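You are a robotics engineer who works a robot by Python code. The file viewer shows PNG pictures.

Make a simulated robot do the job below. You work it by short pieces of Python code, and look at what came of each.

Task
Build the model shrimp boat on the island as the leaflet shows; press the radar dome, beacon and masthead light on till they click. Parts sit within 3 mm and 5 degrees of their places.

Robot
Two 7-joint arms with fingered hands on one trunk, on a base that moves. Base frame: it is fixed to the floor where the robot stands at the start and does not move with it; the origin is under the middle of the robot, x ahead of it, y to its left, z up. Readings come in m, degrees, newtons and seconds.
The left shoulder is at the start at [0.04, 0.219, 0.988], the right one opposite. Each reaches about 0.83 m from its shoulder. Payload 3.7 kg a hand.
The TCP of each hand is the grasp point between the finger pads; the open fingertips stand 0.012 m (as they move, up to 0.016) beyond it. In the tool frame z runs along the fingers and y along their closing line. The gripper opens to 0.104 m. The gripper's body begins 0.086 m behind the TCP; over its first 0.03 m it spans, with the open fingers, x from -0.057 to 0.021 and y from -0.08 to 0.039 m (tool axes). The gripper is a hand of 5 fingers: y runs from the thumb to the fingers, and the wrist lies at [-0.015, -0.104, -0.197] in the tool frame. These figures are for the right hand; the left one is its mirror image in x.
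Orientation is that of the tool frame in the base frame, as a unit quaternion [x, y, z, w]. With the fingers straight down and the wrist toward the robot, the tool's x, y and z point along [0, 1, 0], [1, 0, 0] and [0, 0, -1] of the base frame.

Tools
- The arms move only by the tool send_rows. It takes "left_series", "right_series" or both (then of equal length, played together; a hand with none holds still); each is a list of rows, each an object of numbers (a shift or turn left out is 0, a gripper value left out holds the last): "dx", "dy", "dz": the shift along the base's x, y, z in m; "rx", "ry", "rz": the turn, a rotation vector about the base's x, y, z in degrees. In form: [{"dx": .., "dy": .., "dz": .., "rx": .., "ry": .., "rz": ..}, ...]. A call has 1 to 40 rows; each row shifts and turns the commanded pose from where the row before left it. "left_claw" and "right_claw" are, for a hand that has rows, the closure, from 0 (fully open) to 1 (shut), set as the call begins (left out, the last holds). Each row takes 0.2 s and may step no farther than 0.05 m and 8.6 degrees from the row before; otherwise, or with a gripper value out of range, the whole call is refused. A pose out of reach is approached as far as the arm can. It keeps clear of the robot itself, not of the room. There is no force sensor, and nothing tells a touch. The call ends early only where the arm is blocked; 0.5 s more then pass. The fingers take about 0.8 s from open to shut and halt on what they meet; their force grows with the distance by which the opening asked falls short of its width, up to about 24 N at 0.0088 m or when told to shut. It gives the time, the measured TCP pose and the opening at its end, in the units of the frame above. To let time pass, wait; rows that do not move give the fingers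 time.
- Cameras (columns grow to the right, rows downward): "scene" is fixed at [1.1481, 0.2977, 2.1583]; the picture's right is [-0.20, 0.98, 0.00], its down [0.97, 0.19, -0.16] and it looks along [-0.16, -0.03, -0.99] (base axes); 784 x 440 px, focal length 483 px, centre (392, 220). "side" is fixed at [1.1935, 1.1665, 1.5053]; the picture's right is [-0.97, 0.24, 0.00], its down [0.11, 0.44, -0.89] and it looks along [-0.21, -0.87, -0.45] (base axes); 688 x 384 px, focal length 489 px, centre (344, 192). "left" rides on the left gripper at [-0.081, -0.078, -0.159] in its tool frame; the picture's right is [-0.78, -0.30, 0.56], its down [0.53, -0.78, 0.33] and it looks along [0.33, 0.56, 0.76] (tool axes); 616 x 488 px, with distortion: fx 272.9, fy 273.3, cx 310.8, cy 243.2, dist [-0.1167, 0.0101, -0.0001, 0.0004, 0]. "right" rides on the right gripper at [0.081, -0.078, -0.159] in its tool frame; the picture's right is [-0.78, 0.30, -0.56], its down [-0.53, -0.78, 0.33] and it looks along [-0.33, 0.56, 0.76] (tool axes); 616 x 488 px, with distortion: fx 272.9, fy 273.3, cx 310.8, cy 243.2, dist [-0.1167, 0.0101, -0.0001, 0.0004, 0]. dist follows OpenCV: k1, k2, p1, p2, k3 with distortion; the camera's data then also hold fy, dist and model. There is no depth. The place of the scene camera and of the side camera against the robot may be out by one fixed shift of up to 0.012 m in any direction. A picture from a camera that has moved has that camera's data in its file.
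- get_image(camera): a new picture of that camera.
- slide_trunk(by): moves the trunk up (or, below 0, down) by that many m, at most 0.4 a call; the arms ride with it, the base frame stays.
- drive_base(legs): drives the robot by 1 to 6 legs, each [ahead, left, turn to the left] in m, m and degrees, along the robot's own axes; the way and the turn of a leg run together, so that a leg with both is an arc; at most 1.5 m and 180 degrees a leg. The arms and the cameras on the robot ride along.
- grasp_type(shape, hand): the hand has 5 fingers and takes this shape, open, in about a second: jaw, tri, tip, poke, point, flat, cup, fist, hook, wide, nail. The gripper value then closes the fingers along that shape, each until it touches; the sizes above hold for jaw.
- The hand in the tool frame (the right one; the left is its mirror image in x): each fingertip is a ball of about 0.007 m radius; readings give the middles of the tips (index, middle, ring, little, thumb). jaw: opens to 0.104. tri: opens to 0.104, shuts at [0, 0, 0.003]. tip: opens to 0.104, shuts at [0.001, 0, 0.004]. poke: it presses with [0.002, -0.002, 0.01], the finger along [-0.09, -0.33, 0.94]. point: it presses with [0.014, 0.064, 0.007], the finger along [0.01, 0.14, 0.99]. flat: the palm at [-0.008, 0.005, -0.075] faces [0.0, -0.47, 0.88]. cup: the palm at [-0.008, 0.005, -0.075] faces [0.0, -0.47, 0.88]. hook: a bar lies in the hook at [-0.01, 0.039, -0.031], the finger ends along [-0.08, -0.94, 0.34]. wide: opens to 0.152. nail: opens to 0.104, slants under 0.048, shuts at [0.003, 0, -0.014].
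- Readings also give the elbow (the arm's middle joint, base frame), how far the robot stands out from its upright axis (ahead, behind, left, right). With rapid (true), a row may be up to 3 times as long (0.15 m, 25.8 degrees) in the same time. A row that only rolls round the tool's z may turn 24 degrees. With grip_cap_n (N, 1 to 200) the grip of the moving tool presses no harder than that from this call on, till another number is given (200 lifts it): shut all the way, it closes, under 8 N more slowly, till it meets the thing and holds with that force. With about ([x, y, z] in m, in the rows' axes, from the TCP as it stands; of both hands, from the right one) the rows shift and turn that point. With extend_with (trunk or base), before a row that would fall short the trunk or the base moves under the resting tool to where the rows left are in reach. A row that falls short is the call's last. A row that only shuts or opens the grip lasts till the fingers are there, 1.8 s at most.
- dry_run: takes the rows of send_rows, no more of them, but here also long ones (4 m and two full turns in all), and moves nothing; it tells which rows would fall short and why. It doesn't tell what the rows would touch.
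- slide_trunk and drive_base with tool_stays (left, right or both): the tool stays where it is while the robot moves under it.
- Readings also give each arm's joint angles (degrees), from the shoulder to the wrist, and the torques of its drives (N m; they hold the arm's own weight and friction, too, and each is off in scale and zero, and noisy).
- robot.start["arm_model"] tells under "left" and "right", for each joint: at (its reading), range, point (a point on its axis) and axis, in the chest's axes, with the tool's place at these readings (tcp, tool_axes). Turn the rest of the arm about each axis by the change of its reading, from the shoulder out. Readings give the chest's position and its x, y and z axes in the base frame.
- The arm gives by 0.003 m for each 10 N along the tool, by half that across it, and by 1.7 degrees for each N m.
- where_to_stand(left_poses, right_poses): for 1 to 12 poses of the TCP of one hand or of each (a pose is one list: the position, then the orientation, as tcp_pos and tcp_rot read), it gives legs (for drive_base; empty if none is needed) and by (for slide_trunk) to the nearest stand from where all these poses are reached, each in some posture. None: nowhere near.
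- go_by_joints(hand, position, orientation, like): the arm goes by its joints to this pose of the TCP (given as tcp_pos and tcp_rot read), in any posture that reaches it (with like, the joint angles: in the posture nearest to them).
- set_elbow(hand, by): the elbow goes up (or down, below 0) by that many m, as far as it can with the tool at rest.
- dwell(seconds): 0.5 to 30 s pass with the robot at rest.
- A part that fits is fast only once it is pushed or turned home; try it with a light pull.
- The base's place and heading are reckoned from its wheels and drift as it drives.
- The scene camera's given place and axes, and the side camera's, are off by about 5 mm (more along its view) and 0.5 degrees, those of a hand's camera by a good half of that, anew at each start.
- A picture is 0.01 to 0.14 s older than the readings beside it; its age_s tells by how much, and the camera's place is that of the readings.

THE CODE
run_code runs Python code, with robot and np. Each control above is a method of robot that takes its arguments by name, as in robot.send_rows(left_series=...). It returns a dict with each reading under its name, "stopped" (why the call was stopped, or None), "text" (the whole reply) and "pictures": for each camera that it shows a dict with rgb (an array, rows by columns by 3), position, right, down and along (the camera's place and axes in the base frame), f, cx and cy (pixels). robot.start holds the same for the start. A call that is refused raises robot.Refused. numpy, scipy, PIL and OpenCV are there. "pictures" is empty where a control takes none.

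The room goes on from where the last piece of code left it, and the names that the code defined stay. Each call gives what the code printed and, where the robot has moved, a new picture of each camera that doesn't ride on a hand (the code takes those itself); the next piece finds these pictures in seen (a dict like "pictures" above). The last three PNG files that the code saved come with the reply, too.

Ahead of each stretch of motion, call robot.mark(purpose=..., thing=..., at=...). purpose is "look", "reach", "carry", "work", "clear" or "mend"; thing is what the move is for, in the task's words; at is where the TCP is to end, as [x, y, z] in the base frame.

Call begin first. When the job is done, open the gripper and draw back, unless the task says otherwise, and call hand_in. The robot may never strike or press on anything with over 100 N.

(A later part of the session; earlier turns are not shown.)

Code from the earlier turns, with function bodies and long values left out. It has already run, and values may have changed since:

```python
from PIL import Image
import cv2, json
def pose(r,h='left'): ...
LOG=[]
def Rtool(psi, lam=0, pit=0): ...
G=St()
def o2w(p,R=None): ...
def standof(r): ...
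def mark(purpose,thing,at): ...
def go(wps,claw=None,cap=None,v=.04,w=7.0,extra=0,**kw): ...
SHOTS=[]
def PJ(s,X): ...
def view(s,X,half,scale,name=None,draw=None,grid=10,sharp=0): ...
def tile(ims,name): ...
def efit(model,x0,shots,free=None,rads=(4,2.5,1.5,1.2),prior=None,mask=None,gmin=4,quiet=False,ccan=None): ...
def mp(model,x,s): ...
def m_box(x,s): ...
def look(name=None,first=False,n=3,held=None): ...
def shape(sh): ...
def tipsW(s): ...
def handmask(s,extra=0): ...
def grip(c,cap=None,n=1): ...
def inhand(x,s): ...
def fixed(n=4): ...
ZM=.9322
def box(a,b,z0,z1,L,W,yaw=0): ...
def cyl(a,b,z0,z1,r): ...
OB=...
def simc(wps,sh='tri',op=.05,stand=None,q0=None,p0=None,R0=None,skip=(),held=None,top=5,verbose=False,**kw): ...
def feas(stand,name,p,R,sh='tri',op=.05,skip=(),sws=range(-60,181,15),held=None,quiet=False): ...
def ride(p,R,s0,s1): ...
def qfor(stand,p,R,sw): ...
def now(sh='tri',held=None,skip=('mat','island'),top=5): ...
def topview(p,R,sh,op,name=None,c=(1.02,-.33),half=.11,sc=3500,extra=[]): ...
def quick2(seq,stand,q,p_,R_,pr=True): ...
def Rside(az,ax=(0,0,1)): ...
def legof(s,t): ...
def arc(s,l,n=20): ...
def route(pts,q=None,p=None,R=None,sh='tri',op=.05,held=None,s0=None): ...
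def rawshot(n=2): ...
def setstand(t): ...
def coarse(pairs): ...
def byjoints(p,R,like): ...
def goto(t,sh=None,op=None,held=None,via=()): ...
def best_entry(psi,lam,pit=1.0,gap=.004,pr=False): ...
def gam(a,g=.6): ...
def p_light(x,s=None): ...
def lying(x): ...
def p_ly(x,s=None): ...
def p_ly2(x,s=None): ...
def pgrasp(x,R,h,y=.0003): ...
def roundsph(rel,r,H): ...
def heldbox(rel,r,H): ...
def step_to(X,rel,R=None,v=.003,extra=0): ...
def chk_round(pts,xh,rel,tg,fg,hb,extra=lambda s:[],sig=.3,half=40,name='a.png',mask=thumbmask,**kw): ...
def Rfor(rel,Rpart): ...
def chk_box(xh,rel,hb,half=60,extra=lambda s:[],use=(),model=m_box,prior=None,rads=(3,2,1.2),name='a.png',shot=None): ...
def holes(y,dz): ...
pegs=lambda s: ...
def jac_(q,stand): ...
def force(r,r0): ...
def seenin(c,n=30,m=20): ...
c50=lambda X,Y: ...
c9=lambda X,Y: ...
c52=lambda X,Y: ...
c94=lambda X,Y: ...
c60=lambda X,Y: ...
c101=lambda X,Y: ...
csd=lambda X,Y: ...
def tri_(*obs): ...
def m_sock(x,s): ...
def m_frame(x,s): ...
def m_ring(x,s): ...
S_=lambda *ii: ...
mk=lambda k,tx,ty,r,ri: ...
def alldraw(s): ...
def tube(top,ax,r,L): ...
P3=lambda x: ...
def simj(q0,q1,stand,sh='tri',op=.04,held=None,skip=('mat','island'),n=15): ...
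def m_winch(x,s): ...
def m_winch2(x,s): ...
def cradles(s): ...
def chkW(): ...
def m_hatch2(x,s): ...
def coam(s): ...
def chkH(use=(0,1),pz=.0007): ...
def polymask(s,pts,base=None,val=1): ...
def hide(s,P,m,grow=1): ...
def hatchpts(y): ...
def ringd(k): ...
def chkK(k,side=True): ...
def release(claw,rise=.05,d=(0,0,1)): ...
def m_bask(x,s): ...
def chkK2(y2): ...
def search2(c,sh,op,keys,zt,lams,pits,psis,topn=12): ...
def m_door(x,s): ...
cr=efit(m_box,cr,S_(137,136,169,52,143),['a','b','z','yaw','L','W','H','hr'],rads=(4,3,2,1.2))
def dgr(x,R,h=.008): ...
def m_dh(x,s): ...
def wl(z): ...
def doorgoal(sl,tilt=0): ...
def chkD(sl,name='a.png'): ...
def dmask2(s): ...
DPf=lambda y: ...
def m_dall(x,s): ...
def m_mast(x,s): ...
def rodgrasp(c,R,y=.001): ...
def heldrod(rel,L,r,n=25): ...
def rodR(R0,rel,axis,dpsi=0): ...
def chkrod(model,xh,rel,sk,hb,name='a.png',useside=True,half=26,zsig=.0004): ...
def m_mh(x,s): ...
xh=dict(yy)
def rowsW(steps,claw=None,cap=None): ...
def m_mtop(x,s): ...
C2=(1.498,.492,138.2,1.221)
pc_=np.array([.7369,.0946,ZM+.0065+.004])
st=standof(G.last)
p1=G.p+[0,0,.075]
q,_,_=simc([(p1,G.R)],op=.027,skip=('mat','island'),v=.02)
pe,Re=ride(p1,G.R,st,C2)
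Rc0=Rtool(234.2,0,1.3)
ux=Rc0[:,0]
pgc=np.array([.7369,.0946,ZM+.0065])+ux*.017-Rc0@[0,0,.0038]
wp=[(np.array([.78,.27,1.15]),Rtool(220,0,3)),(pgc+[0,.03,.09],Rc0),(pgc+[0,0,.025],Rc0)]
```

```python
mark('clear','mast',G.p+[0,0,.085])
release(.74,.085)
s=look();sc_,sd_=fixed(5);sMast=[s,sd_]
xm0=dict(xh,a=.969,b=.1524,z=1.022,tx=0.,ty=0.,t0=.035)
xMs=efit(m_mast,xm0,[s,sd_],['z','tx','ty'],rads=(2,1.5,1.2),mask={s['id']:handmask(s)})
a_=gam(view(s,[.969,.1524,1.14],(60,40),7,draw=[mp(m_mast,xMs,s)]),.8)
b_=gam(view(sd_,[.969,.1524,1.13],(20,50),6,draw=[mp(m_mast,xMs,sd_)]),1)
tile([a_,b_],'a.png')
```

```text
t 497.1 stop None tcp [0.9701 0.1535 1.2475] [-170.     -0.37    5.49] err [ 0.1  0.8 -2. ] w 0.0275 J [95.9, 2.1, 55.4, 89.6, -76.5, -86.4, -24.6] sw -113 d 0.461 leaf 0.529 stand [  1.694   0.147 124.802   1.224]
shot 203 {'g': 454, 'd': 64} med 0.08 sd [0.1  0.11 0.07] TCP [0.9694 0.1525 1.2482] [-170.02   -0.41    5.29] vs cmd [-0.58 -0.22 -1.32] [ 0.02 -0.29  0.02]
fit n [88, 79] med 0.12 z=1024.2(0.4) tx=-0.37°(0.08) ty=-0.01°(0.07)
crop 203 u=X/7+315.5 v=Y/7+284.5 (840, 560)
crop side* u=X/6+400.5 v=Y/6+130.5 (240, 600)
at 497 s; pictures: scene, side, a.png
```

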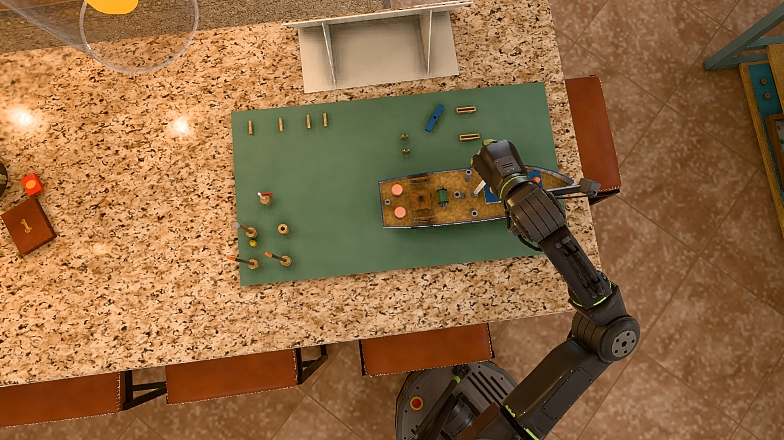

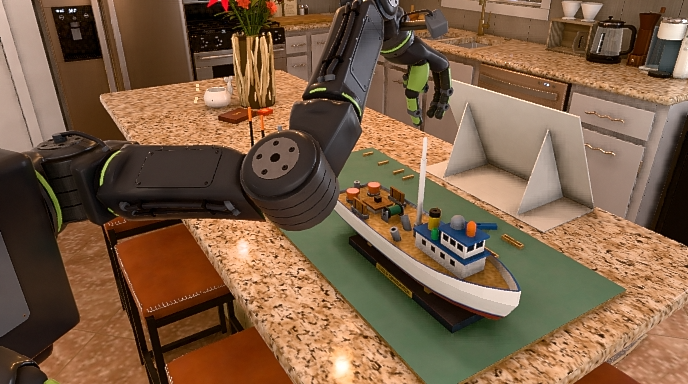

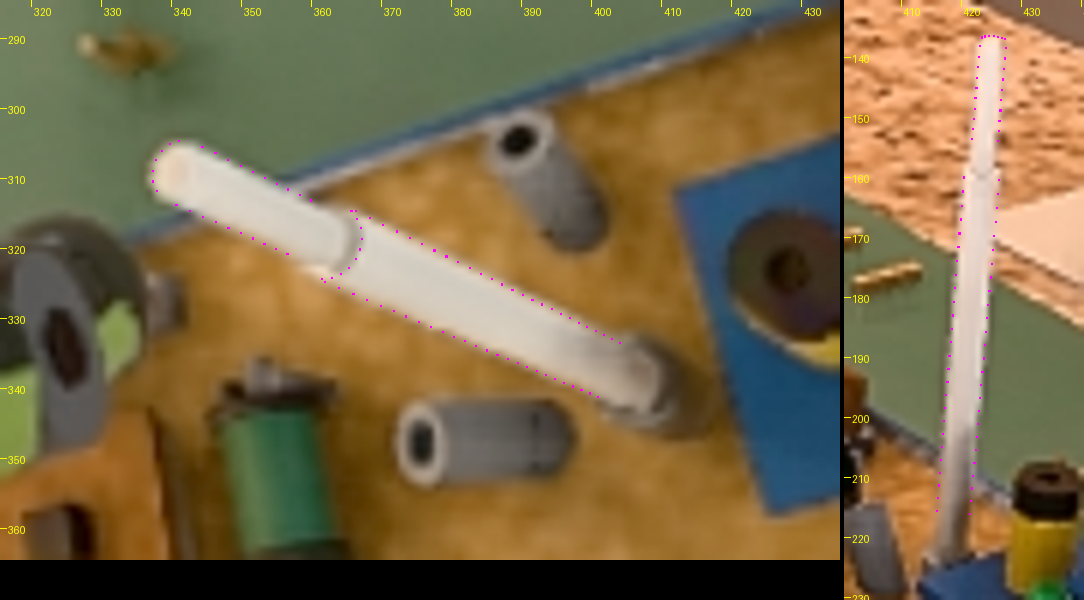

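```python
OB['mast']=cyl(.969,.153,1.02,1.2126,.005)
mark('reach','crosstree',pgc)
r=goto(C2[:3],via=[(1.70,.37,131)])
s=look(first=True);print(standof(G.last))
Image.fromarray(s['rgb']).save('a.png')
```

```text
[ 0.172 -0.142  6.199] base centre to st1 0.264 | arm ('mast', 'thumb') 27 hand ends [0.98 0.3  1.25]
[0.229 0.058 7.2  ] base centre to isl 0.240 | arm ('mast', 'little') 118 hand ends [0.79 0.33 1.25]
drive t 501.0 None 
t 501.0 stop None tcp [0.7968 0.3171 1.2483] [-156.39   -0.3     5.33] err [0. 0. 0.] w 0.0275 J [95.9, 2.1, 55.4, 89.7, -76.4, -86.3, -24.7] sw -113 d 0.461 leaf 0.414 stand [  1.507   0.481 138.301   1.225]
shot 204 {'g': 314, 'd': 11} med 0.06 sd [0.25 0.29 0.19] TCP [0.7911 0.3252 1.2465] [-156.45   -0.28    5.25] vs cmd [ 2.   -1.64 -1.77] [ 0.02 -0.08 -0.06]
(np.float64(1.5008449721136405), np.float64(0.4893147956653411), 138.23161410283512, np.float64(1.225))
at 501 s; pictures: scene, side, a.png
```

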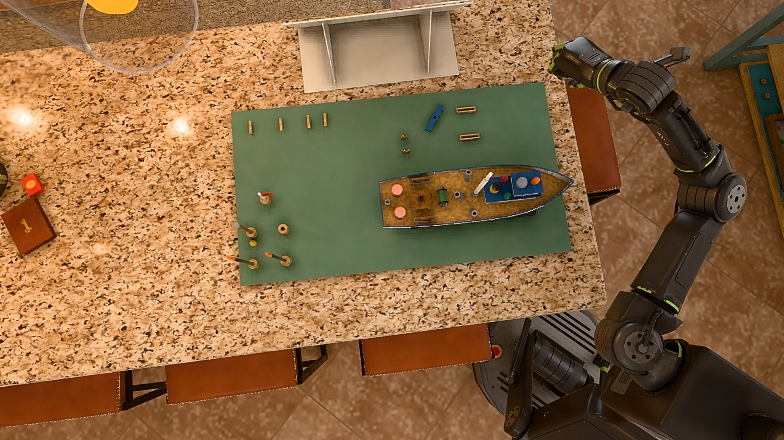

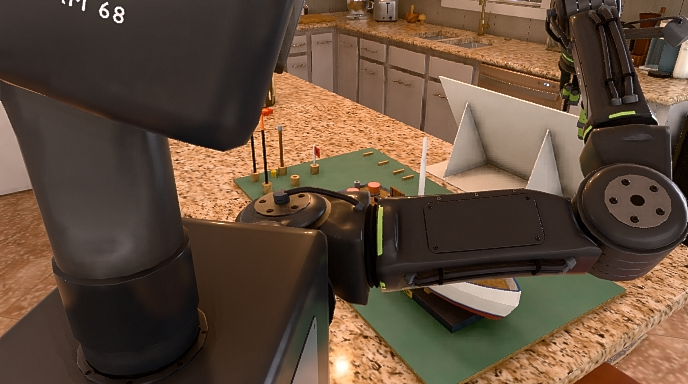

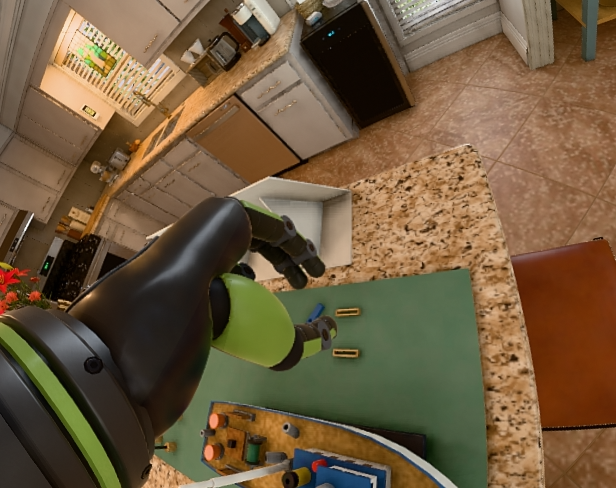

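```python
st=standof(G.last);ph=pgc+[0,0,.06]
qh=qfor(st,ph,Rc0,-62);print(np.round(qh));simj(G.last['left_joint angles'],qh,st,op=.027)
byjoints(ph,Rc0,qh)
s=look();sc_,sd_=fixed(4)
crn=efit(m_box,cr,[s],['a','b','yaw'],rads=(3,2,1.5,1.2),mask={s['id']:handmask(s)})
gam(view(s,P3(cr),55,8,draw=[mp(m_box,crn,s)]),.8).save('a.png'); now()
```

```text
[ 104.   34.  108.   66. -114.  -34.    3.]
path [[0.8, 0.32, 1.25], [0.78, 0.24, 1.2], [0.78, 0.18, 1.14], [0.77, 0.13, 1.08], [0.76, 0.1, 1.03]] zmin 1.003 | cross/thumb@1.0 53 mast/fore@1.0 62 wholder/middle@1.0 63 h_door2/thumb@1.0 76
t 503.7 stop None tcp [0.7499 0.0845 1.0022] [-125.71    0.14    1.49] err [-0.8 -0.2 -0.3] w 0.0275 J [102.8, 32.5, 105.8, 67.2, -110.0, -35.4, 0.8] sw -65 d 0.530 leaf 0.210 stand [  1.501   0.489 138.232   1.222]
time_s: 503.7
left_tcp_pos: [0.6662, 0.2827, 1.0022]
left_tcp_rot: [0.986, -0.168, -0.001, 0.013]
left_gripper_width: 0.0275
left_shape: tri
left_fingertips: [[-0.0088, 0.021, 0.0047], [0.0091, 0.0205, 0.0038], [0.0248, -0.0066, -0.0546], [0.0355, -0.0089, -0.0623], [-0.0005, -0.0207, 0.0027]]
left_
shot 205 {'g': 318, 'd': 0} med 0.17 sd [0.07 0.05 0.12] TCP [0.7525 0.0835 1.0025] [-125.76    0.25    1.43] vs cmd [ 1.71 -1.28  0.01] [-0.25 -0.13  0.04]
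fit n [93] med 0.12 a=736.9(0.1) b=94.5(0.1) yaw=144.13°(0.13)
crop 205 u=X/8+316.5 v=Y/8+245.5 (880, 880)
cross/thumb 51.8 wholder/middle 60.7 mast/fore 60.8 h_door2/thumb 75.5 h_door1/thumb 78.1
at 504 s; pictures: scene, side, a.png
```

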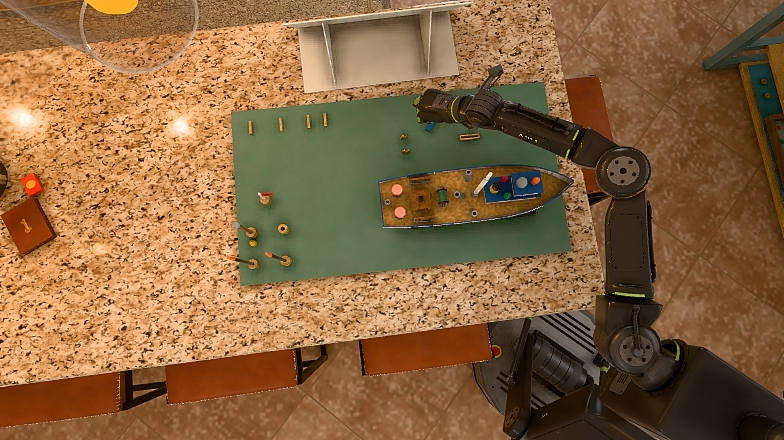

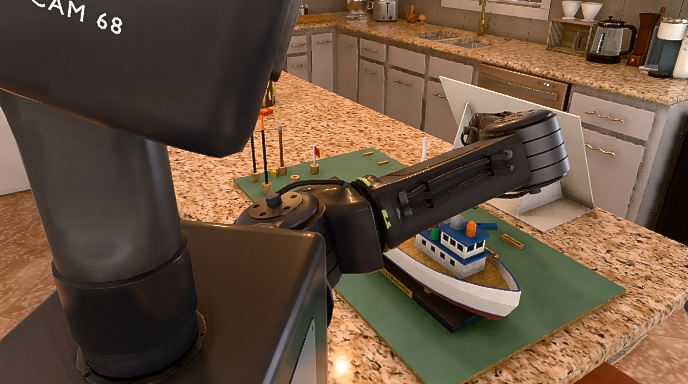

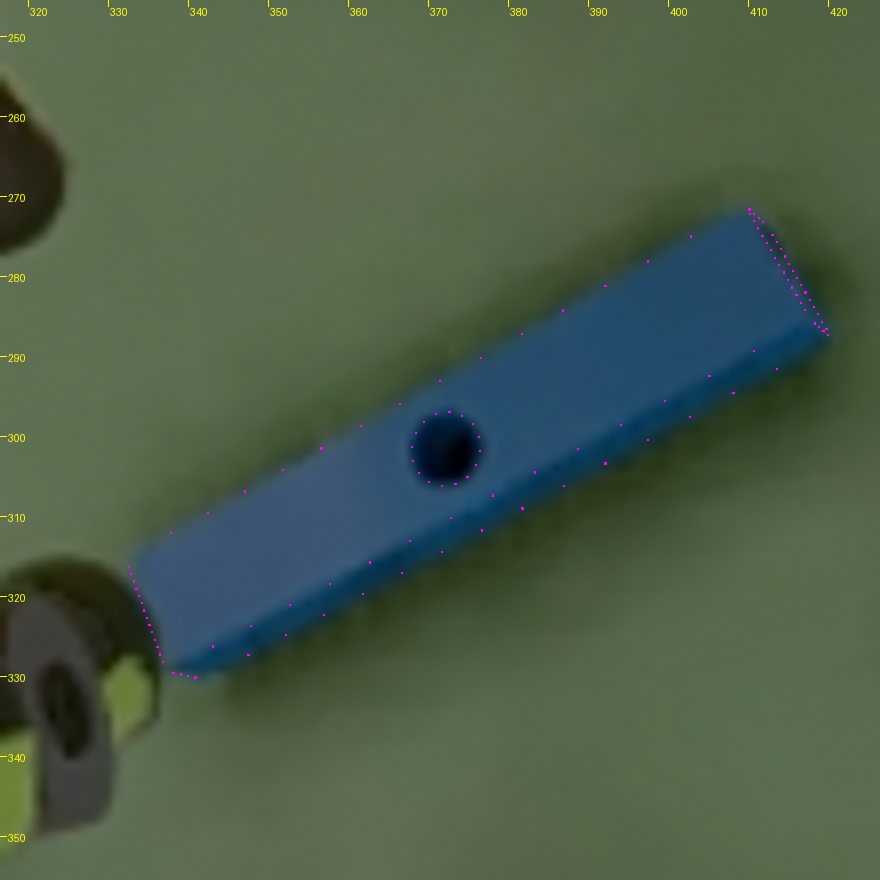

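```python
pgc=np.array([.7369,.0945,ZM+.0063])+ux*.017-Rc0@[0,0,.0038]
simc([(pgc,Rc0)],op=.027,skip=('mat','island'),v=.02)
go([(pgc+[0,0,.012],Rc0),(pgc,Rc0)],v=.018)
s=look();print(tipsW(s)[[0,1,4]]-[0,0,ZM],pgc);now()
gam(view(s,P3(cr),60,7,draw=[mp(m_box,crn,s)]),.8).save('a.png')
```

```text
rows 5 margin [ 69.  56.  34.  61.  54.  80. 169.] dmax 0.542 end q [  94.   35.  113.   63. -108.  -31.    3.] sw -66 | cross/thumb@4 5.9 wholder/ring@4 33.7 beacon/fore@4 40.0 dome/fore@4 41.3 h_door2/thumb@4 44.0
t 505.1 stop None tcp [0.7508 0.0862 0.9416] [-125.63   -0.39    1.11] err [ 0.   1.6 -0.7] w 0.0275 J [95.5, 34.3, 112.4, 65.0, -105.4, -30.9, 0.3] sw -66 d 0.536 leaf 0.215 stand [  1.502   0.49  138.303   1.222]
shot 206 {'g': 322, 'd': 0} med 0.13 sd [0.05 0.03 0.08] TCP [0.7514 0.0851 0.9425] [-125.75   -0.35    1.16] vs cmd [0.7  0.5  0.25] [0.31 0.2  0.04]
[[0.732  0.0732 0.0061]
 [0.7468 0.0631 0.0069]
 [0.7631 0.1022 0.0072]] [0.7507 0.0846 0.9423]
cross/middle 6.0 wholder/ring 33.6 h_door2/thumb 43.3 beacon/fore 43.4 dome/fore 43.6
crop 206 u=X/7+274.5 v=Y/7+224.5 (840, 840)
at 505 s; pictures: scene, side, a.png
```

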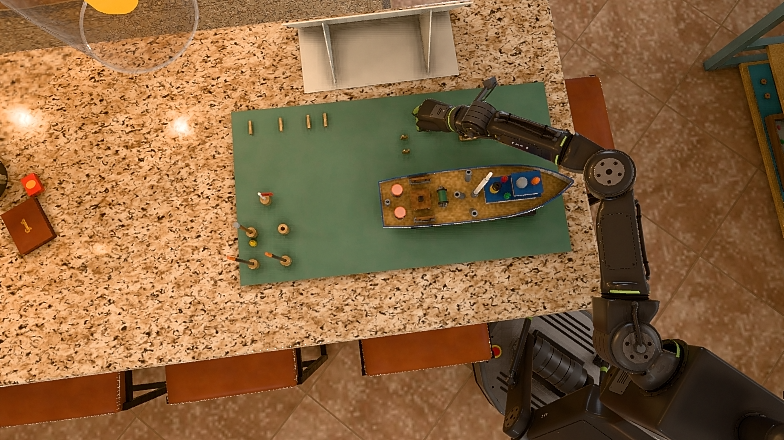

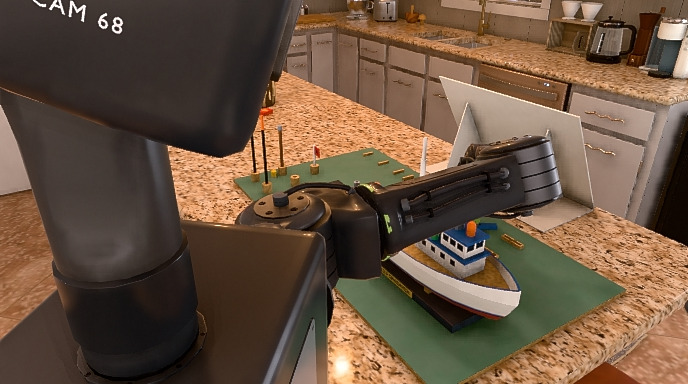

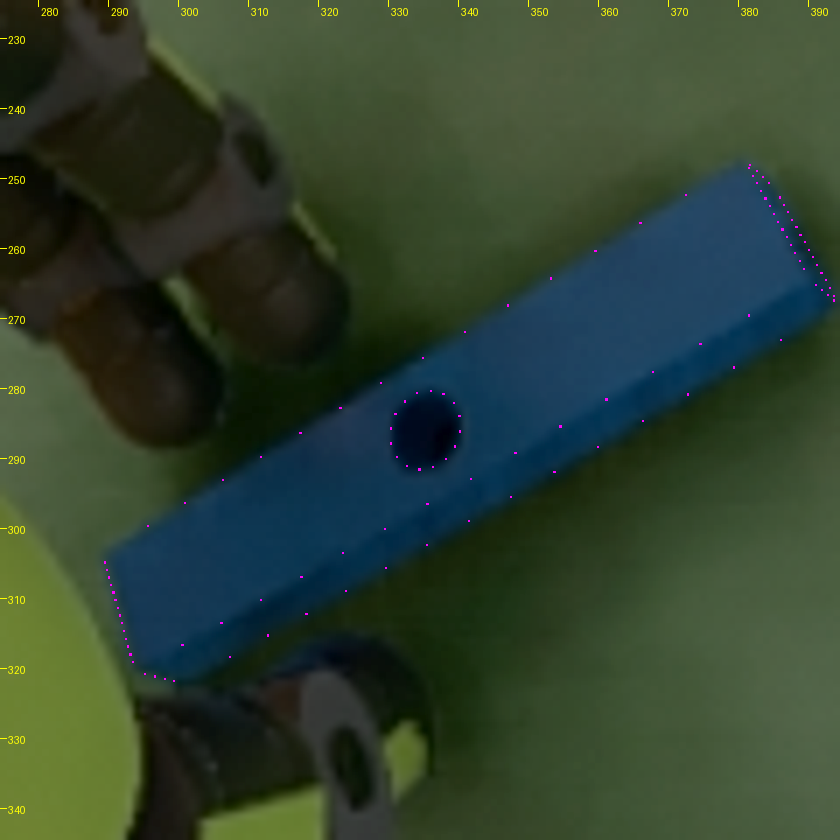

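```python
grip(1,5,n=5)
s=look()
c1=efit(m_box,crn,[s],['a','b','yaw','tx','ty'],rads=(3,2,1.5,1.2),mask={s['id']:handmask(s)})
a_=gam(view(s,P3(cr),60,5,draw=[mp(m_box,c1,s)]),.8)
if G.last['left_gripper_width']>.008:
    mark('carry','crosstree',[.986,.1535,1.183])
    go([(G.p+[0,0,.03],G.R)],v=.01)
    s=look();sc_,sd_=fixed(5)
    c2=efit(m_box,dict(c1,z=c1['z']+.03),[s],['a','b','z','yaw','tx','ty'],rads=(3,2,1.5,1.2),mask={s['id']:handmask(s)},prior=dict(z=.0005))
    b_=gam(view(s,P3(c2),60,5,draw=[mp(m_box,c2,s)]),.8);tile([a_,b_],'a.png');print(inhand(c2,s))
```

```text
t 507.2 stop None tcp [0.7511 0.0862 0.9421] [-125.64   -0.26    1.21] err [-0.4  1.1 -0.4] w 0.0092 J [95.5, 34.3, 112.4, 65.0, -105.5, -31.0, 0.4] sw -66 d 0.536 leaf 0.215 stand [  1.502   0.489 138.293   1.222]
tips [[-0.0086, 0.0134, 0.0041], [0.0097, 0.0127, 0.0037], [0.0249, -0.0061, -0.0633], [0.0359, -0.007, -0.0689], [-0.0005, -0.013, 0.003]]
shot 207 {'g': 366, 'd': 0} med 0.10 sd [0.05 0.03 0.08] TCP [0.7516 0.0853 0.9431] [-125.75   -0.34    1.17] vs cmd [0.15 0.16 0.58] [-0.01 -0.   -0.  ]
fit n [83] med 0.17 a=736.9(0.1) b=94.7(0.1) yaw=149.50°(0.26) tx=-1.97°(0.75) ty=-2.46°(0.51)
crop 207 u=X/5+274.5 v=Y/5+224.5 (600, 600)
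t 508.7 stop None tcp [0.7494 0.0854 0.9724] [-125.76   -0.37    1.23] err [-2.2  0.1 -0.7] w 0.0 J [99.4, 33.5, 109.1, 66.1, -107.6, -33.2, 0.5] sw -65 d 0.533 leaf 0.211 stand [  1.502   0.489 138.285   1.222]
shot 208 {'g': 364, 'd': 0} med 0.11 sd [0.06 0.04 0.09] TCP [0.7508 0.0851 0.9725] [-125.76   -0.33    1.12] vs cmd [-0.81 -0.23 -0.66] [ 0.04 -0.04 -0.01]
fit n [19] med 0.13 a=735.4(0.4) b=92.4(1.1) z=962.1(2.2) yaw=153.70°(2.56) tx=-1.42°(2.56) ty=-4.67°(5.35)
crop 208 u=X/5+278.5 v=Y/5+225.5 (600, 600)
(array([-0.0167,  0.0029,  0.0105]), array([[-0.9825,  0.165 , -0.0862],
       [ 0.1615,  0.9858,  0.0469],
       [ 0.0927,  0.0322, -0.9952]]))
at 509 s; pictures: scene, side, a.png
```

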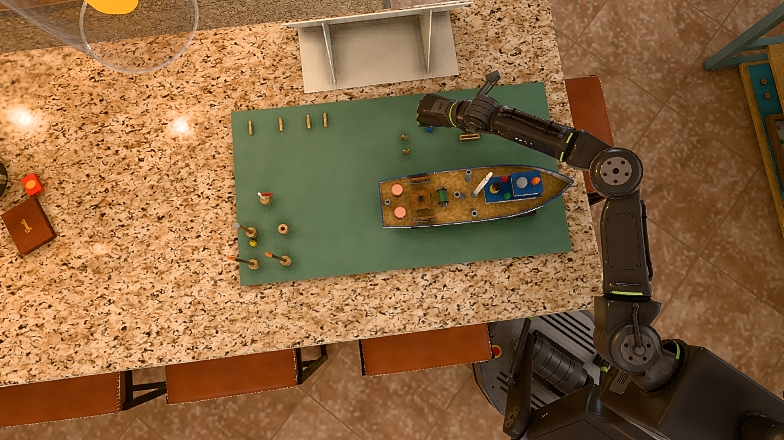

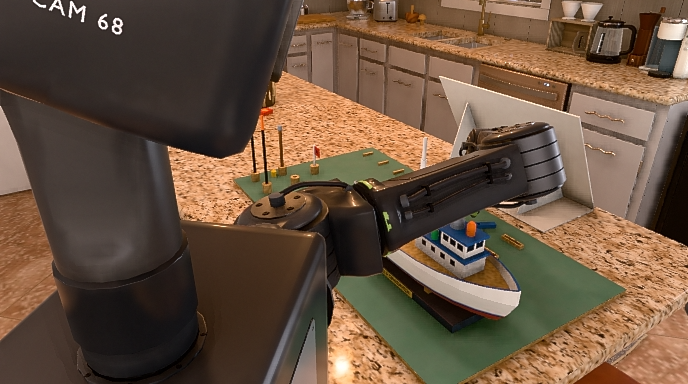

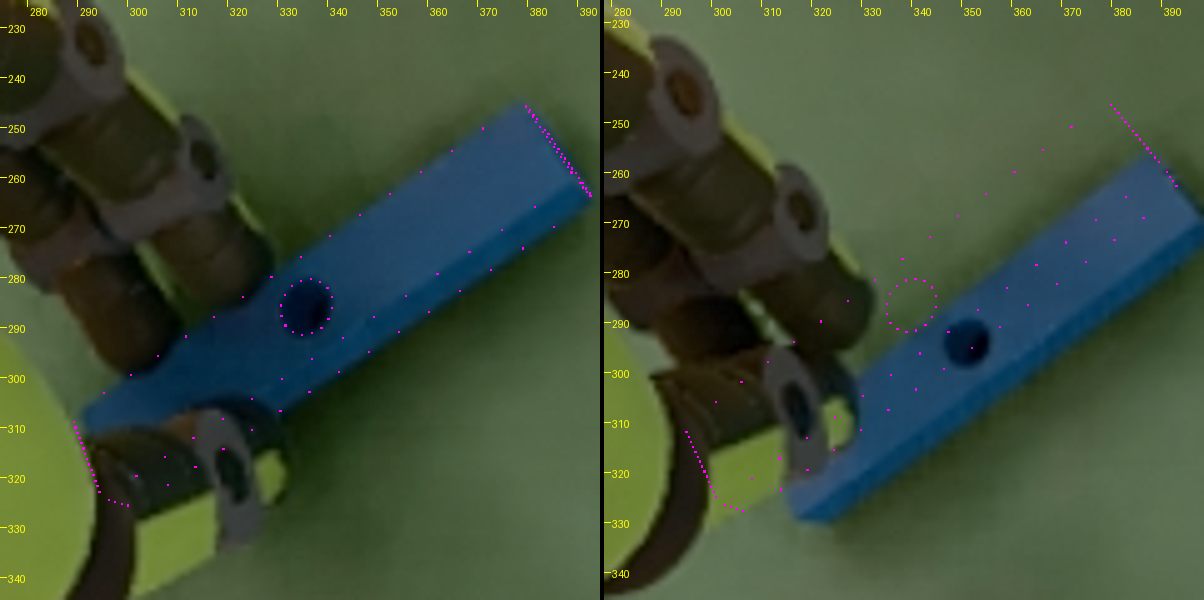

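```python
cA=efit(m_box,crn,[SHOTS[205],SHOTS[206]],['a','b','z','yaw','L','W','H','hr'],rads=(2,1.5,1.2),mask={k:handmask(SHOTS[k]) for k in (205,206)})
cB=efit(m_box,dict(cA,yaw=np.radians(152)),[s],['a','b','yaw'],rads=(4,3,2,1.5,1.2),mask={s['id']:handmask(s)})
a_=gam(view(SHOTS[206],P3(cA),(56,42),7,draw=[mp(m_box,cA,SHOTS[206])]),.6);b_=gam(view(s,P3(cB),(50,42),7,draw=[mp(m_box,cB,s)]),.7);tile([a_,b_],'a.png')
print(tipsW(SHOTS[207])[[0,1,4]]-[0,0,ZM])
```

```text
fit n [93, 104] med 0.11 a=736.9(0.1) b=94.2(0.3) z=940.7(0.5) yaw=144.17°(0.10) L=80.3(0.3) W=14.0(0.1) H=8.2(0.2) hr=4.0(0.1)
fit n [92] med 0.13 a=736.9(0.1) b=91.4(0.1) yaw=151.50°(0.15)
crop 206 u=X/7+278.5 v=Y/7+242.5 (784, 588)
crop 208 u=X/7+300.5 v=Y/7+251.5 (700, 588)
[[0.7367 0.0794 0.0072]
 [0.752  0.0693 0.0074]
 [0.7587 0.0961 0.0077]]
at 509 s; pictures: a.png
```

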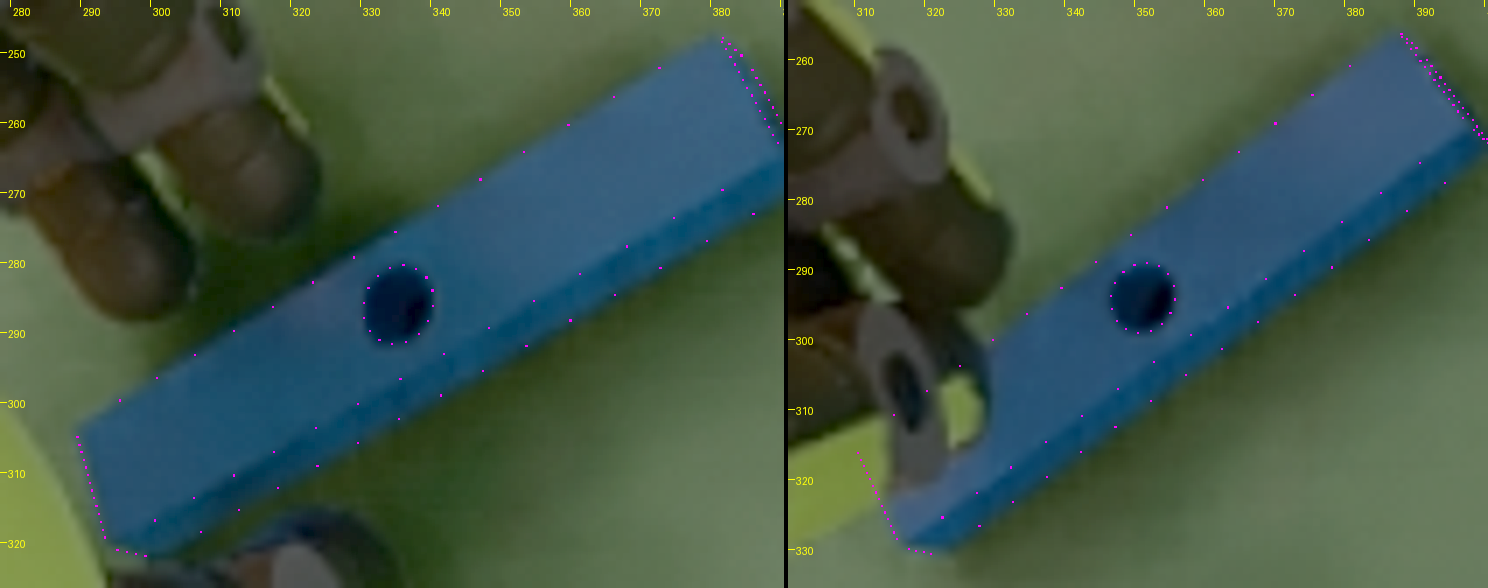

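```python
seen_=set()
for r in LOG:
    if r.get('left_shape')=='nail':
        k=(r['left_gripper_width'],str(r['left_fingertips'][0]))
        if k in seen_: continue
        seen_.add(k);p,R=o2w(*pose(r));print(r['time_s'],r['left_gripper_width'],r['left_fingertips'][0],r['left_fingertips'][4],'mid',r['left_fingertips'][1],'z',round(pose(r)[0][2],4),round(R[2,2],3))
```

```text
51.2 0.0957 [0.0005, 0.0566, 0.0027] [-0.0001, -0.0579, 0.0017] mid [0.0085, -0.0041, -0.0431] z 0.9543 -1.0
52.6 0.0603 [0.0002, 0.0373, -0.0052] [-0.0004, -0.0379, -0.0063] mid [0.0096, -0.0038, -0.047] z 0.9543 -1.0
53.5 0.0661 [-0.0003, 0.0409, 0.0002] [-0.0001, -0.0411, -0.0013] mid [0.0096, -0.0038, -0.047] z 0.948 -1.0
54.6 0.0658 [-0.0003, 0.0409, 0.0002] [0.0013, -0.0413, -0.0009] mid [0.0096, -0.0038, -0.047] z 0.9373 -1.0
56.0 0.0634 [-0.0012, 0.0297, -0.0029] [0.0, -0.0305, -0.0045] mid [0.0079, -0.0036, -0.0581] z 0.937 -1.0
57.9 0.0581 [0.0, 0.032, -0.0059] [0.0003, -0.0329, -0.0084] mid [0.0093, -0.0024, -0.0563] z 0.9326 -1.0
59.0 0.0549 [0.0009, 0.0311, -0.0094] [0.0011, -0.0336, -0.0099] mid [0.0092, -0.0028, -0.0572] z 0.9307 -1.0
61.8 0.0544 [-0.0014, 0.0313, -0.0094] [0.0018, -0.0318, -0.0099] mid [0.0096, -0.0026, -0.0597] z 0.9384 -1.0
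63.1 0.066 [-0.0003, 0.0394, -0.0002] [-0.0002, -0.0422, -0.0009] mid [0.0093, -0.0044, -0.0477] z 0.9388 -1.0
64.4 0.0661 [-0.0003, 0.0394, -0.0002] [-0.0002, -0.0422, -0.0009] mid [0.0092, -0.0038, -0.0471] z 0.9367 -1.0
65.9 0.0623 [0.0002, 0.0327, -0.0025] [0.0008, -0.0335, -0.0041] mid [0.0088, -0.0049, -0.0532] z 0.9342 -1.0
68.0 0.0577 [-0.0003, 0.0321, -0.0061] [-0.0008, -0.0342, -0.0074] mid [0.0088, -0.0049, -0.0532] z 0.9307 -1.0
69.5 0.0545 [-0.0013, 0.0319, -0.0095] [0.0, -0.0333, -0.0098] mid [0.0097, -0.0045, -0.0537] z 0.9306 -1.0
70.8 0.0541 [-0.0001, 0.0307, -0.0085] [0.0, -0.0333, -0.0098] mid [0.009, -0.0014, -0.057] z 0.9477 -1.0
74.5 0.0542 [-0.0001, 0.0307, -0.0085] [-0.0018, -0.0331, -0.0096] mid [0.009, -0.0014, -0.057] z 1.1072 -1.0
79.1 0.0528 [0.0001, 0.0324, -0.0097] [-0.0018, -0.032, -0.0109] mid [0.009, -0.0014, -0.057] z 1.0789 -0.993
80.2 0.0538 [0.0003, 0.0314, -0.0096] [-0.0015, -0.0328, -0.0099] mid [0.009, -0.0014, -0.057] z 1.0818 -0.994
81.6 0.0538 [0.0001, 0.0321, -0.0105] [-0.0015, -0.0328, -0.0099] mid [0.009, -0.0014, -0.057] z 1.0849 -0.994
82.9 0.064 [0.0001, 0.0375, -0.0019] [-0.0009, -0.0387, -0.0028] mid [0.0096, -0.004, -0.0502] z 1.0849 -0.994
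85.0 0.083 [0.0005, 0.0489, 0.0036] [0.0002, -0.0501, 0.0031] mid [0.0096, -0.0042, -0.0469] z 1.1241 -0.977
161.2 0.1035 [0.0001, 0.058, 0.0015] [-0.0001, -0.0585, 0.0022] mid [0.0084, -0.003, -0.045] z 0.9741 -1.0
162.6 0.0603 [0.0004, 0.0374, -0.0049] [-0.0002, -0.0378, -0.0066] mid [0.0093, -0.0035, -0.0489] z 0.9339 -1.0
164.1 0.0537 [-0.0005, 0.0293, -0.0103] [0.0001, -0.0317, -0.0095] mid [0.0083, -0.0044, -0.0538] z 0.9286 -1.0
165.8 0.0507 [-0.0015, 0.0291, -0.012] [0.0004, -0.0316, -0.0125] mid [0.0091, -0.0039, -0.0533] z 0.9245 -1.0
167.3 0.0504 [-0.001, 0.0284, -0.0138] [-0.0014, -0.0305, -0.012] mid [0.0091, -0.0039, -0.0533] z 0.9247 -1.0
168.5 0.0469 [-0.0013, 0.0299, -0.0131] [0.0, -0.0316, -0.0134] mid [0.0091, -0.0037, -0.0567] z 0.9458 -1.0
170.9 0.0465 [-0.0013, 0.0299, -0.0131] [0.0, -0.0316, -0.0134] mid [0.0096, -0.0032, -0.0578] z 0.9382 -1.0
174.0 0.0604 [0.0001, 0.0368, -0.0035] [-0.0008, -0.0378, -0.0062] mid [0.0093, -0.0042, -0.0477] z 0.9364 -1.0
249.9 0.0953 [0.0005, 0.0581, 0.0027] [0.0, -0.0552, 0.0032] mid [0.0087, -0.0035, -0.0471] z 0.9628 -0.818
251.2 0.0312 [-0.0018, 0.0208, -0.0145] [-0.0021, -0.0238, -0.0151] mid [0.0087, -0.0035, -0.0471] z 0.9371 -0.907
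252.4 0.0254 [-0.0019, 0.0202, -0.0141] [-0.0018, -0.0203, -0.0147] mid [0.0087, -0.0035, -0.0471] z 0.9231 -0.906
254.6 0.0071 [-0.0045, 0.0099, -0.0143] [-0.0027, -0.0126, -0.016] mid [0.0087, -0.0021, -0.0535] z 0.9226 -0.906
255.9 0.0049 [-0.0039, 0.0082, -0.0126] [-0.0025, -0.0129, -0.0155] mid [0.0081, -0.0033, -0.0547] z 0.9495 -0.906
260.6 0.005 [-0.0039, 0.0082, -0.0126] [-0.0016, -0.013, -0.0157] mid [0.0081, -0.0033, -0.0547] z 0.9496 -0.571
263.4 0.0295 [-0.002, 0.022, -0.0146] [-0.0019, -0.0238, -0.0154] mid [0.0093, -0.0026, -0.0474] z 0.9323 -0.573
301.2 0.0961 [-0.0001, 0.0563, 0.0023] [0.0, -0.0592, 0.0017] mid [0.0094, -0.0035, -0.0448] z 1.1053 -1.0
305.4 0.0604 [0.0009, 0.0371, -0.004] [0.0, -0.0379, -0.0056] mid [0.0096, -0.0043, -0.0472] z 0.9553 -1.0
307.9 0.0548 [-0.0015, 0.0297, -0.0083] [0.0, -0.0319, -0.0106] mid [0.0094, -0.004, -0.0553] z 0.9288 -1.0
309.6 0.053 [-0.0012, 0.0298, -0.0109] [-0.0005, -0.0314, -0.0112] mid [0.0088, -0.0036, -0.053] z 0.9269 -1.0
310.9 0.0536 [-0.0012, 0.0298, -0.0109] [-0.0005, -0.0314, -0.0112] mid [0.0088, -0.0036, -0.053] z 0.9272 -1.0
312.2 0.0528 [-0.0012, 0.0298, -0.0109] [-0.0015, -0.0303, -0.0123] mid [0.0081, -0.0032, -0.0547] z 0.9449 -1.0
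320.5 0.053 [-0.0001, 0.0293, -0.0105] [-0.0015, -0.0303, -0.0123] mid [0.0094, -0.0025, -0.0586] z 1.0783 -0.998
322.0 0.0621 [-0.0004, 0.0376, -0.0031] [-0.0003, -0.0389, -0.0042] mid [0.0086, -0.0033, -0.0478] z 1.118 -0.998
at 509 s; pictures: none, as the robot has not moved
```

```python
cr=dict(cB,z=.9403,H=.008,L=.08,W=.014,hr=.004);OB['cross']=box(cr['a'],cr['b'],ZM,.9403,.08,.014,np.degrees(cr['yaw']))
Rc0=Rtool(np.degrees(cr['yaw'])+90,0,0);ux=Rc0[:,0]
pgc=np.array([cr['a'],cr['b'],ZM+.005])+ux*.014-Rc0@[-.0028,-.0005,-.0145];print(pgc)
feas(standof(G.last),'cr',pgc,Rc0,'nail',.025,skip=('cross','mat','island'),sws=[-75,-65,-55])
simc([(pgc+[0,0,.02],Rc0),(pgc,Rc0)],sh='nail',op=.025,skip=('mat','island'),v=.02)
mark('mend','crosstree',pgc)
shape('nail')
go([(pgc+[0,0,.025],Rc0),(pgc+[0,0,.012],Rc0)],claw=.76,cap=200,v=.01,w=3)
s=look();print(tipsW(s)[[0,4]]-[0,0,ZM],G.last['left_fingertips']);now('nail')
gam(view(s,P3(cr),60,7,draw=[mp(m_box,cr,s),tipsW(s)[[0,4]]]),.7).save('a.png')
```

```text
[0.7514 0.083  0.9227]
cr d 0.555 sw [-75] [-55] best -55 25 beacon 39 [  97.   39.  122.   57. -135.  -29.   28.] | hand wholder/ring 24 h_door2/thumb 46 h_door1/thumb 51
rows 4 margin [ 74.  57.  36.  55.  54.  77. 153.] dmax 0.555 end q [  87.   35.  111.   57. -110.  -37.   19.] sw -74 | cross/thumb@3 4.5 beacon/fore@3 19.7 wholder/ring@3 23.6 dome/fore@3 24.8 whroof/fore@3 32.7
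nail 0.0938 [[-0.0008, 0.0538, 0.0042], [0.0089, -0.0071, -0.0439], [0.0253, -0.0073, -0.0564], [0.0359, -0.0087, -0.0617], [-0.0004, -0.0546, 0.0026]]
t 511.1 stop None tcp [0.7514 0.0818 0.9344] [-118.6     0.11   -0.01] err [ 0.  -1.1 -0.3] w 0.0276 J [89.3, 34.3, 108.9, 60.0, -108.7, -37.4, 15.8] sw -74 d 0.548 leaf 0.204 stand [  1.502   0.489 138.289   1.223]
shot 209 {'g': 182, 'd': 0} med 0.16 sd [0.08 0.04 0.11] TCP [0.7514 0.0822 0.9344] [-118.63    0.07    0.07] vs cmd [ 0.01 -0.75 -0.32] [-0.09 -0.03 -0.14]
[[0.74   0.0655 0.0162]
 [0.762  0.1037 0.0177]] [[-0.002, 0.0202, -0.014], [0.009, -0.0029, -0.047], [0.0254, -0.0081, -0.0552], [0.0359, -0.0087, -0.0617], [-0.001, -0.0239, -0.0155]]
cross/thumb 8.1 wholder/ring 26.6 beacon/fore 30.2 dome/fore 35.7 p1/fore 44.0
crop 209 u=X/7+269.5 v=Y/7+225.5 (840, 840)
at 511 s; pictures: scene, side, a.png
```

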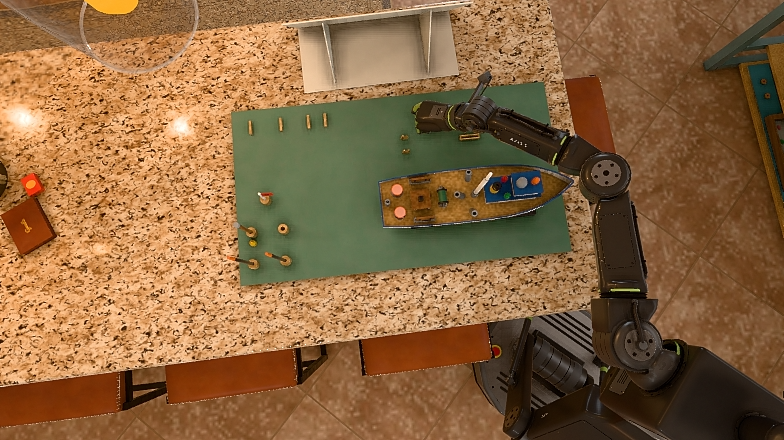

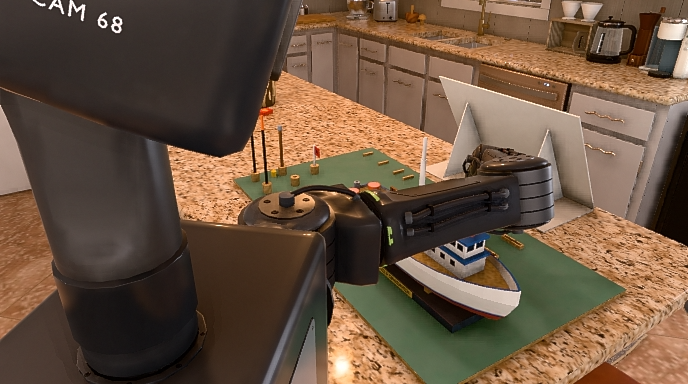

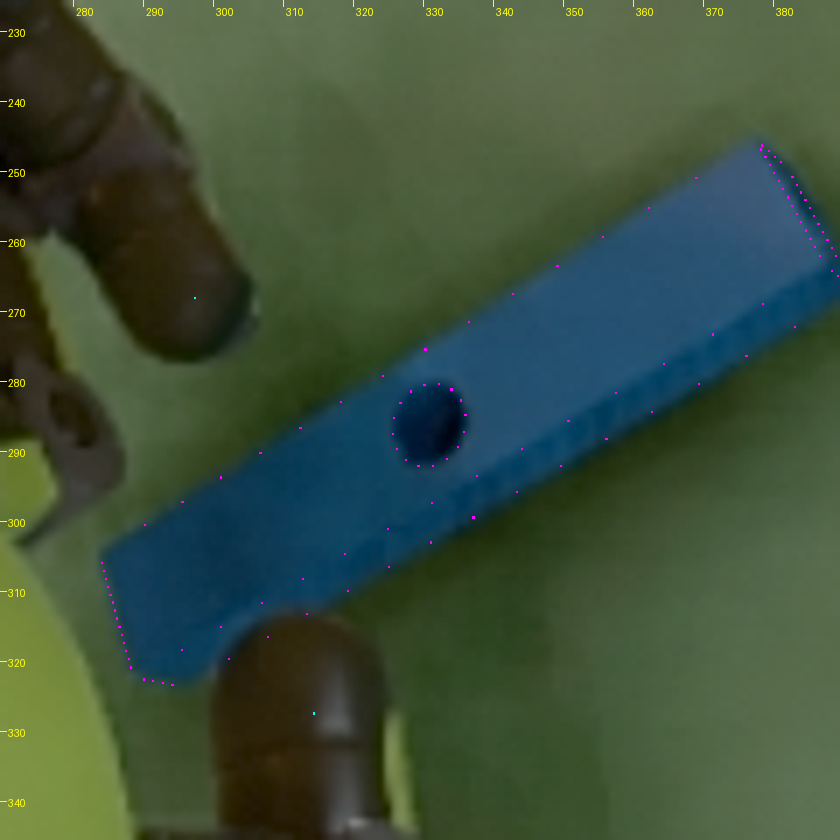

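```python
r0=G.last
go([(pgc+[0,0,-.0003],Rc0)],v=.005)
print(force(G.last,r0))
grip(1,5,n=4)
s=look();print(tipsW(s)[[0,4]]-[0,0,ZM],force(G.last,r0));now('nail')
def nmask(s):
    m=np.ones((488,616),np.uint8);T=tipsW(s);u=PJ(s,T)
    cv2.fillPoly(m,[np.array([(0,150),(250,190),(275,270),(296,330),(290,400),(0,488)],np.int32)],0)
    cv2.line(m,tuple(int(v) for v in u[0]),(270,235),0,26);cv2.line(m,tuple(int(v) for v in u[4]),(int(u[4][0])+2,370),0,30);return m
c1=efit(m_box,cr,[s],['a','b','yaw','tx','ty'],rads=(3,2,1.5,1.2),mask={s['id']:nmask(s)})
gam(view(s,P3(cr),62,7,draw=[mp(m_box,c1,s),tipsW(s)[[0,4]]]),.7).save('a.png')
```

```text
t 512.3 stop None tcp [0.7505 0.0842 0.9224] [-118.6     0.11   -0.01] err [-0.9  1.2 -0. ] w 0.0251 J [87.6, 34.2, 110.0, 59.6, -108.0, -36.7, 16.1] sw -74 d 0.549 leaf 0.207 stand [  1.502   0.489 138.287   1.223]
(array([-0.6, -1. , -2.2]), np.float64(-1.6))
t 514.2 stop None tcp [0.7505 0.0843 0.9226] [-118.6     0.01    0.11] err [-0.9  1.3  0.2] w 0.0097 J [87.6, 34.2, 110.0, 59.6, -108.0, -36.7, 16.2] sw -74 d 0.549 leaf 0.207 stand [  1.502   0.489 138.287   1.223]
tips [[-0.0034, 0.0109, -0.0139], [0.0075, -0.0036, -0.0549], [0.0252, -0.0074, -0.063], [0.0362, -0.0082, -0.0682], [-0.0027, -0.0139, -0.0152]]
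shot 210 {'g': 183, 'd': 0} med 0.16 sd [0.07 0.03 0.1 ] TCP [0.752  0.0836 0.9226] [-118.64    0.04    0.1 ] vs cmd [0.56 0.66 0.23] [-0.11  0.01 -0.14]
[[0.7438 0.0757 0.0043]
 [0.7563 0.0971 0.0056]] (array([-1.5, -1.5, -1.4]), np.float64(-0.1))
cross/index -2.5 beacon/fore 21.5 wholder/ring 24.1 dome/fore 27.8 whroof/fore 34.8
fit n [78] med 0.16 a=736.6(0.1) b=92.8(0.1) yaw=151.99°(0.40) tx=1.94°(0.84) ty=-1.35°(0.72)
crop 210 u=X/7+257.5 v=Y/7+217.5 (868, 868)
at 514 s; pictures: scene, side, a.png
```

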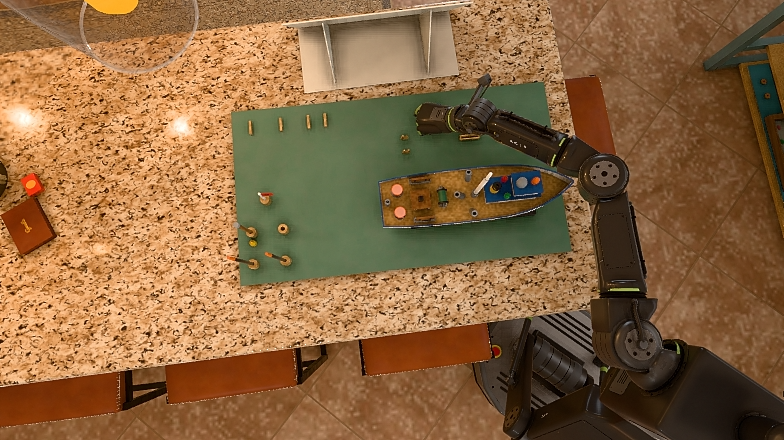

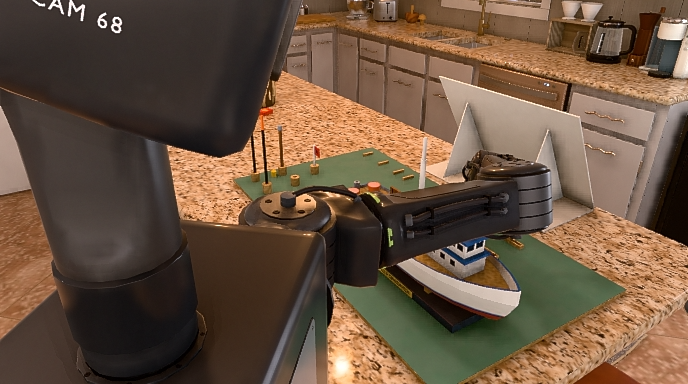

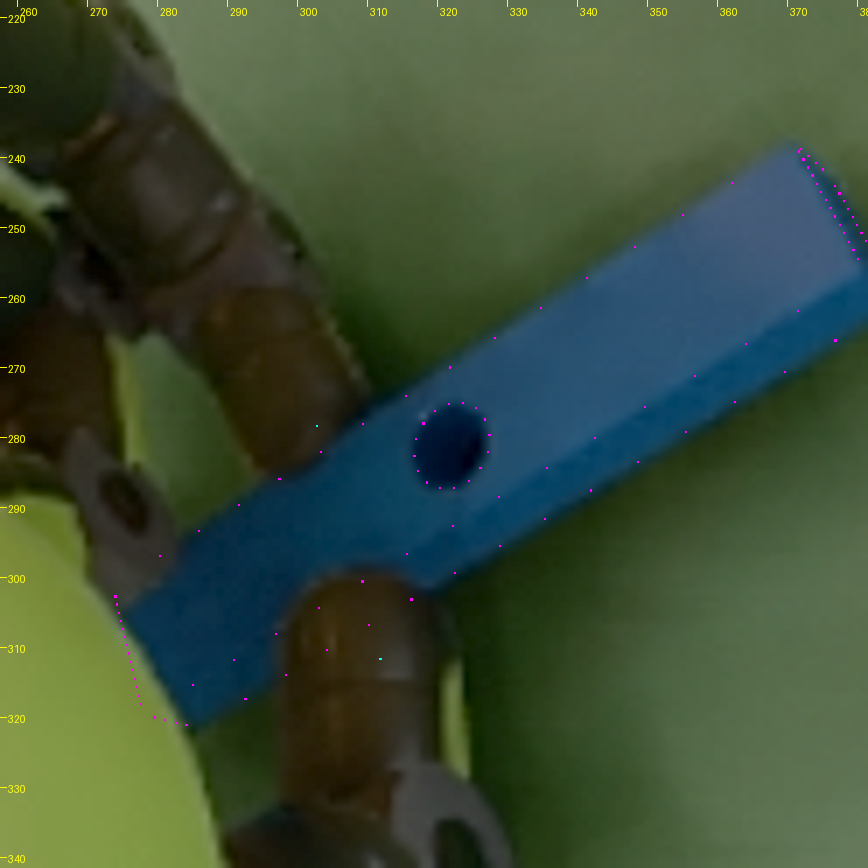

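```python
mark('carry','crosstree',[.986,.1535,1.165])
go([(G.p+[0,0,.04],G.R)],v=.008)
s=look();sc_,sd_=fixed(5);print(G.last['left_fingertips'])
c2=efit(m_box,dict(c1,z=c1['z']+.04),[s],['a','b','z','yaw','tx','ty'],rads=(4,3,2,1.5,1.2),mask={s['id']:nmask(s)},prior=dict(z=.001))
gam(view(s,P3(c2),62,7,draw=[mp(m_box,c2,s)]),.7).save('a.png');print(inhand(c2,s))
```

```text
t 515.9 stop None tcp [0.7529 0.0836 0.9629] [-118.6     0.01    0.11] err [ 0.9 -0.   0.3] w 0.0097 J [92.7, 33.5, 106.5, 61.7, -109.8, -38.9, 14.6] sw -73 d 0.544 leaf 0.200 stand [  1.502   0.489 138.285   1.226]
shot 211 {'g': 252, 'd': 0} med 0.15 sd [0.08 0.04 0.11] TCP [0.7518 0.0829 0.9626] [-118.67    0.07    0.08] vs cmd [-0.19 -0.69  0.02] [ 0.   -0.03 -0.03]
[[-0.0034, 0.0109, -0.0139], [0.0077, -0.0023, -0.0573], [0.0247, -0.0066, -0.0632], [0.0367, -0.0065, -0.0693], [-0.0027, -0.0139, -0.0152]]
fit n [77] med 0.13 a=736.1(0.1) b=93.9(0.3) z=983.3(0.6) yaw=155.18°(1.23) tx=1.17°(1.43) ty=-7.30°(1.98)
crop 211 u=X/7+258.5 v=Y/7+218.5 (868, 868)
(array([-0.019 , -0.0021, -0.0207]), array([[-0.9924,  0.0707, -0.1006],
       [ 0.0627,  0.9948,  0.0803],
       [ 0.1058,  0.0733, -0.9917]]))
at 516 s; pictures: scene, side, a.png
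```

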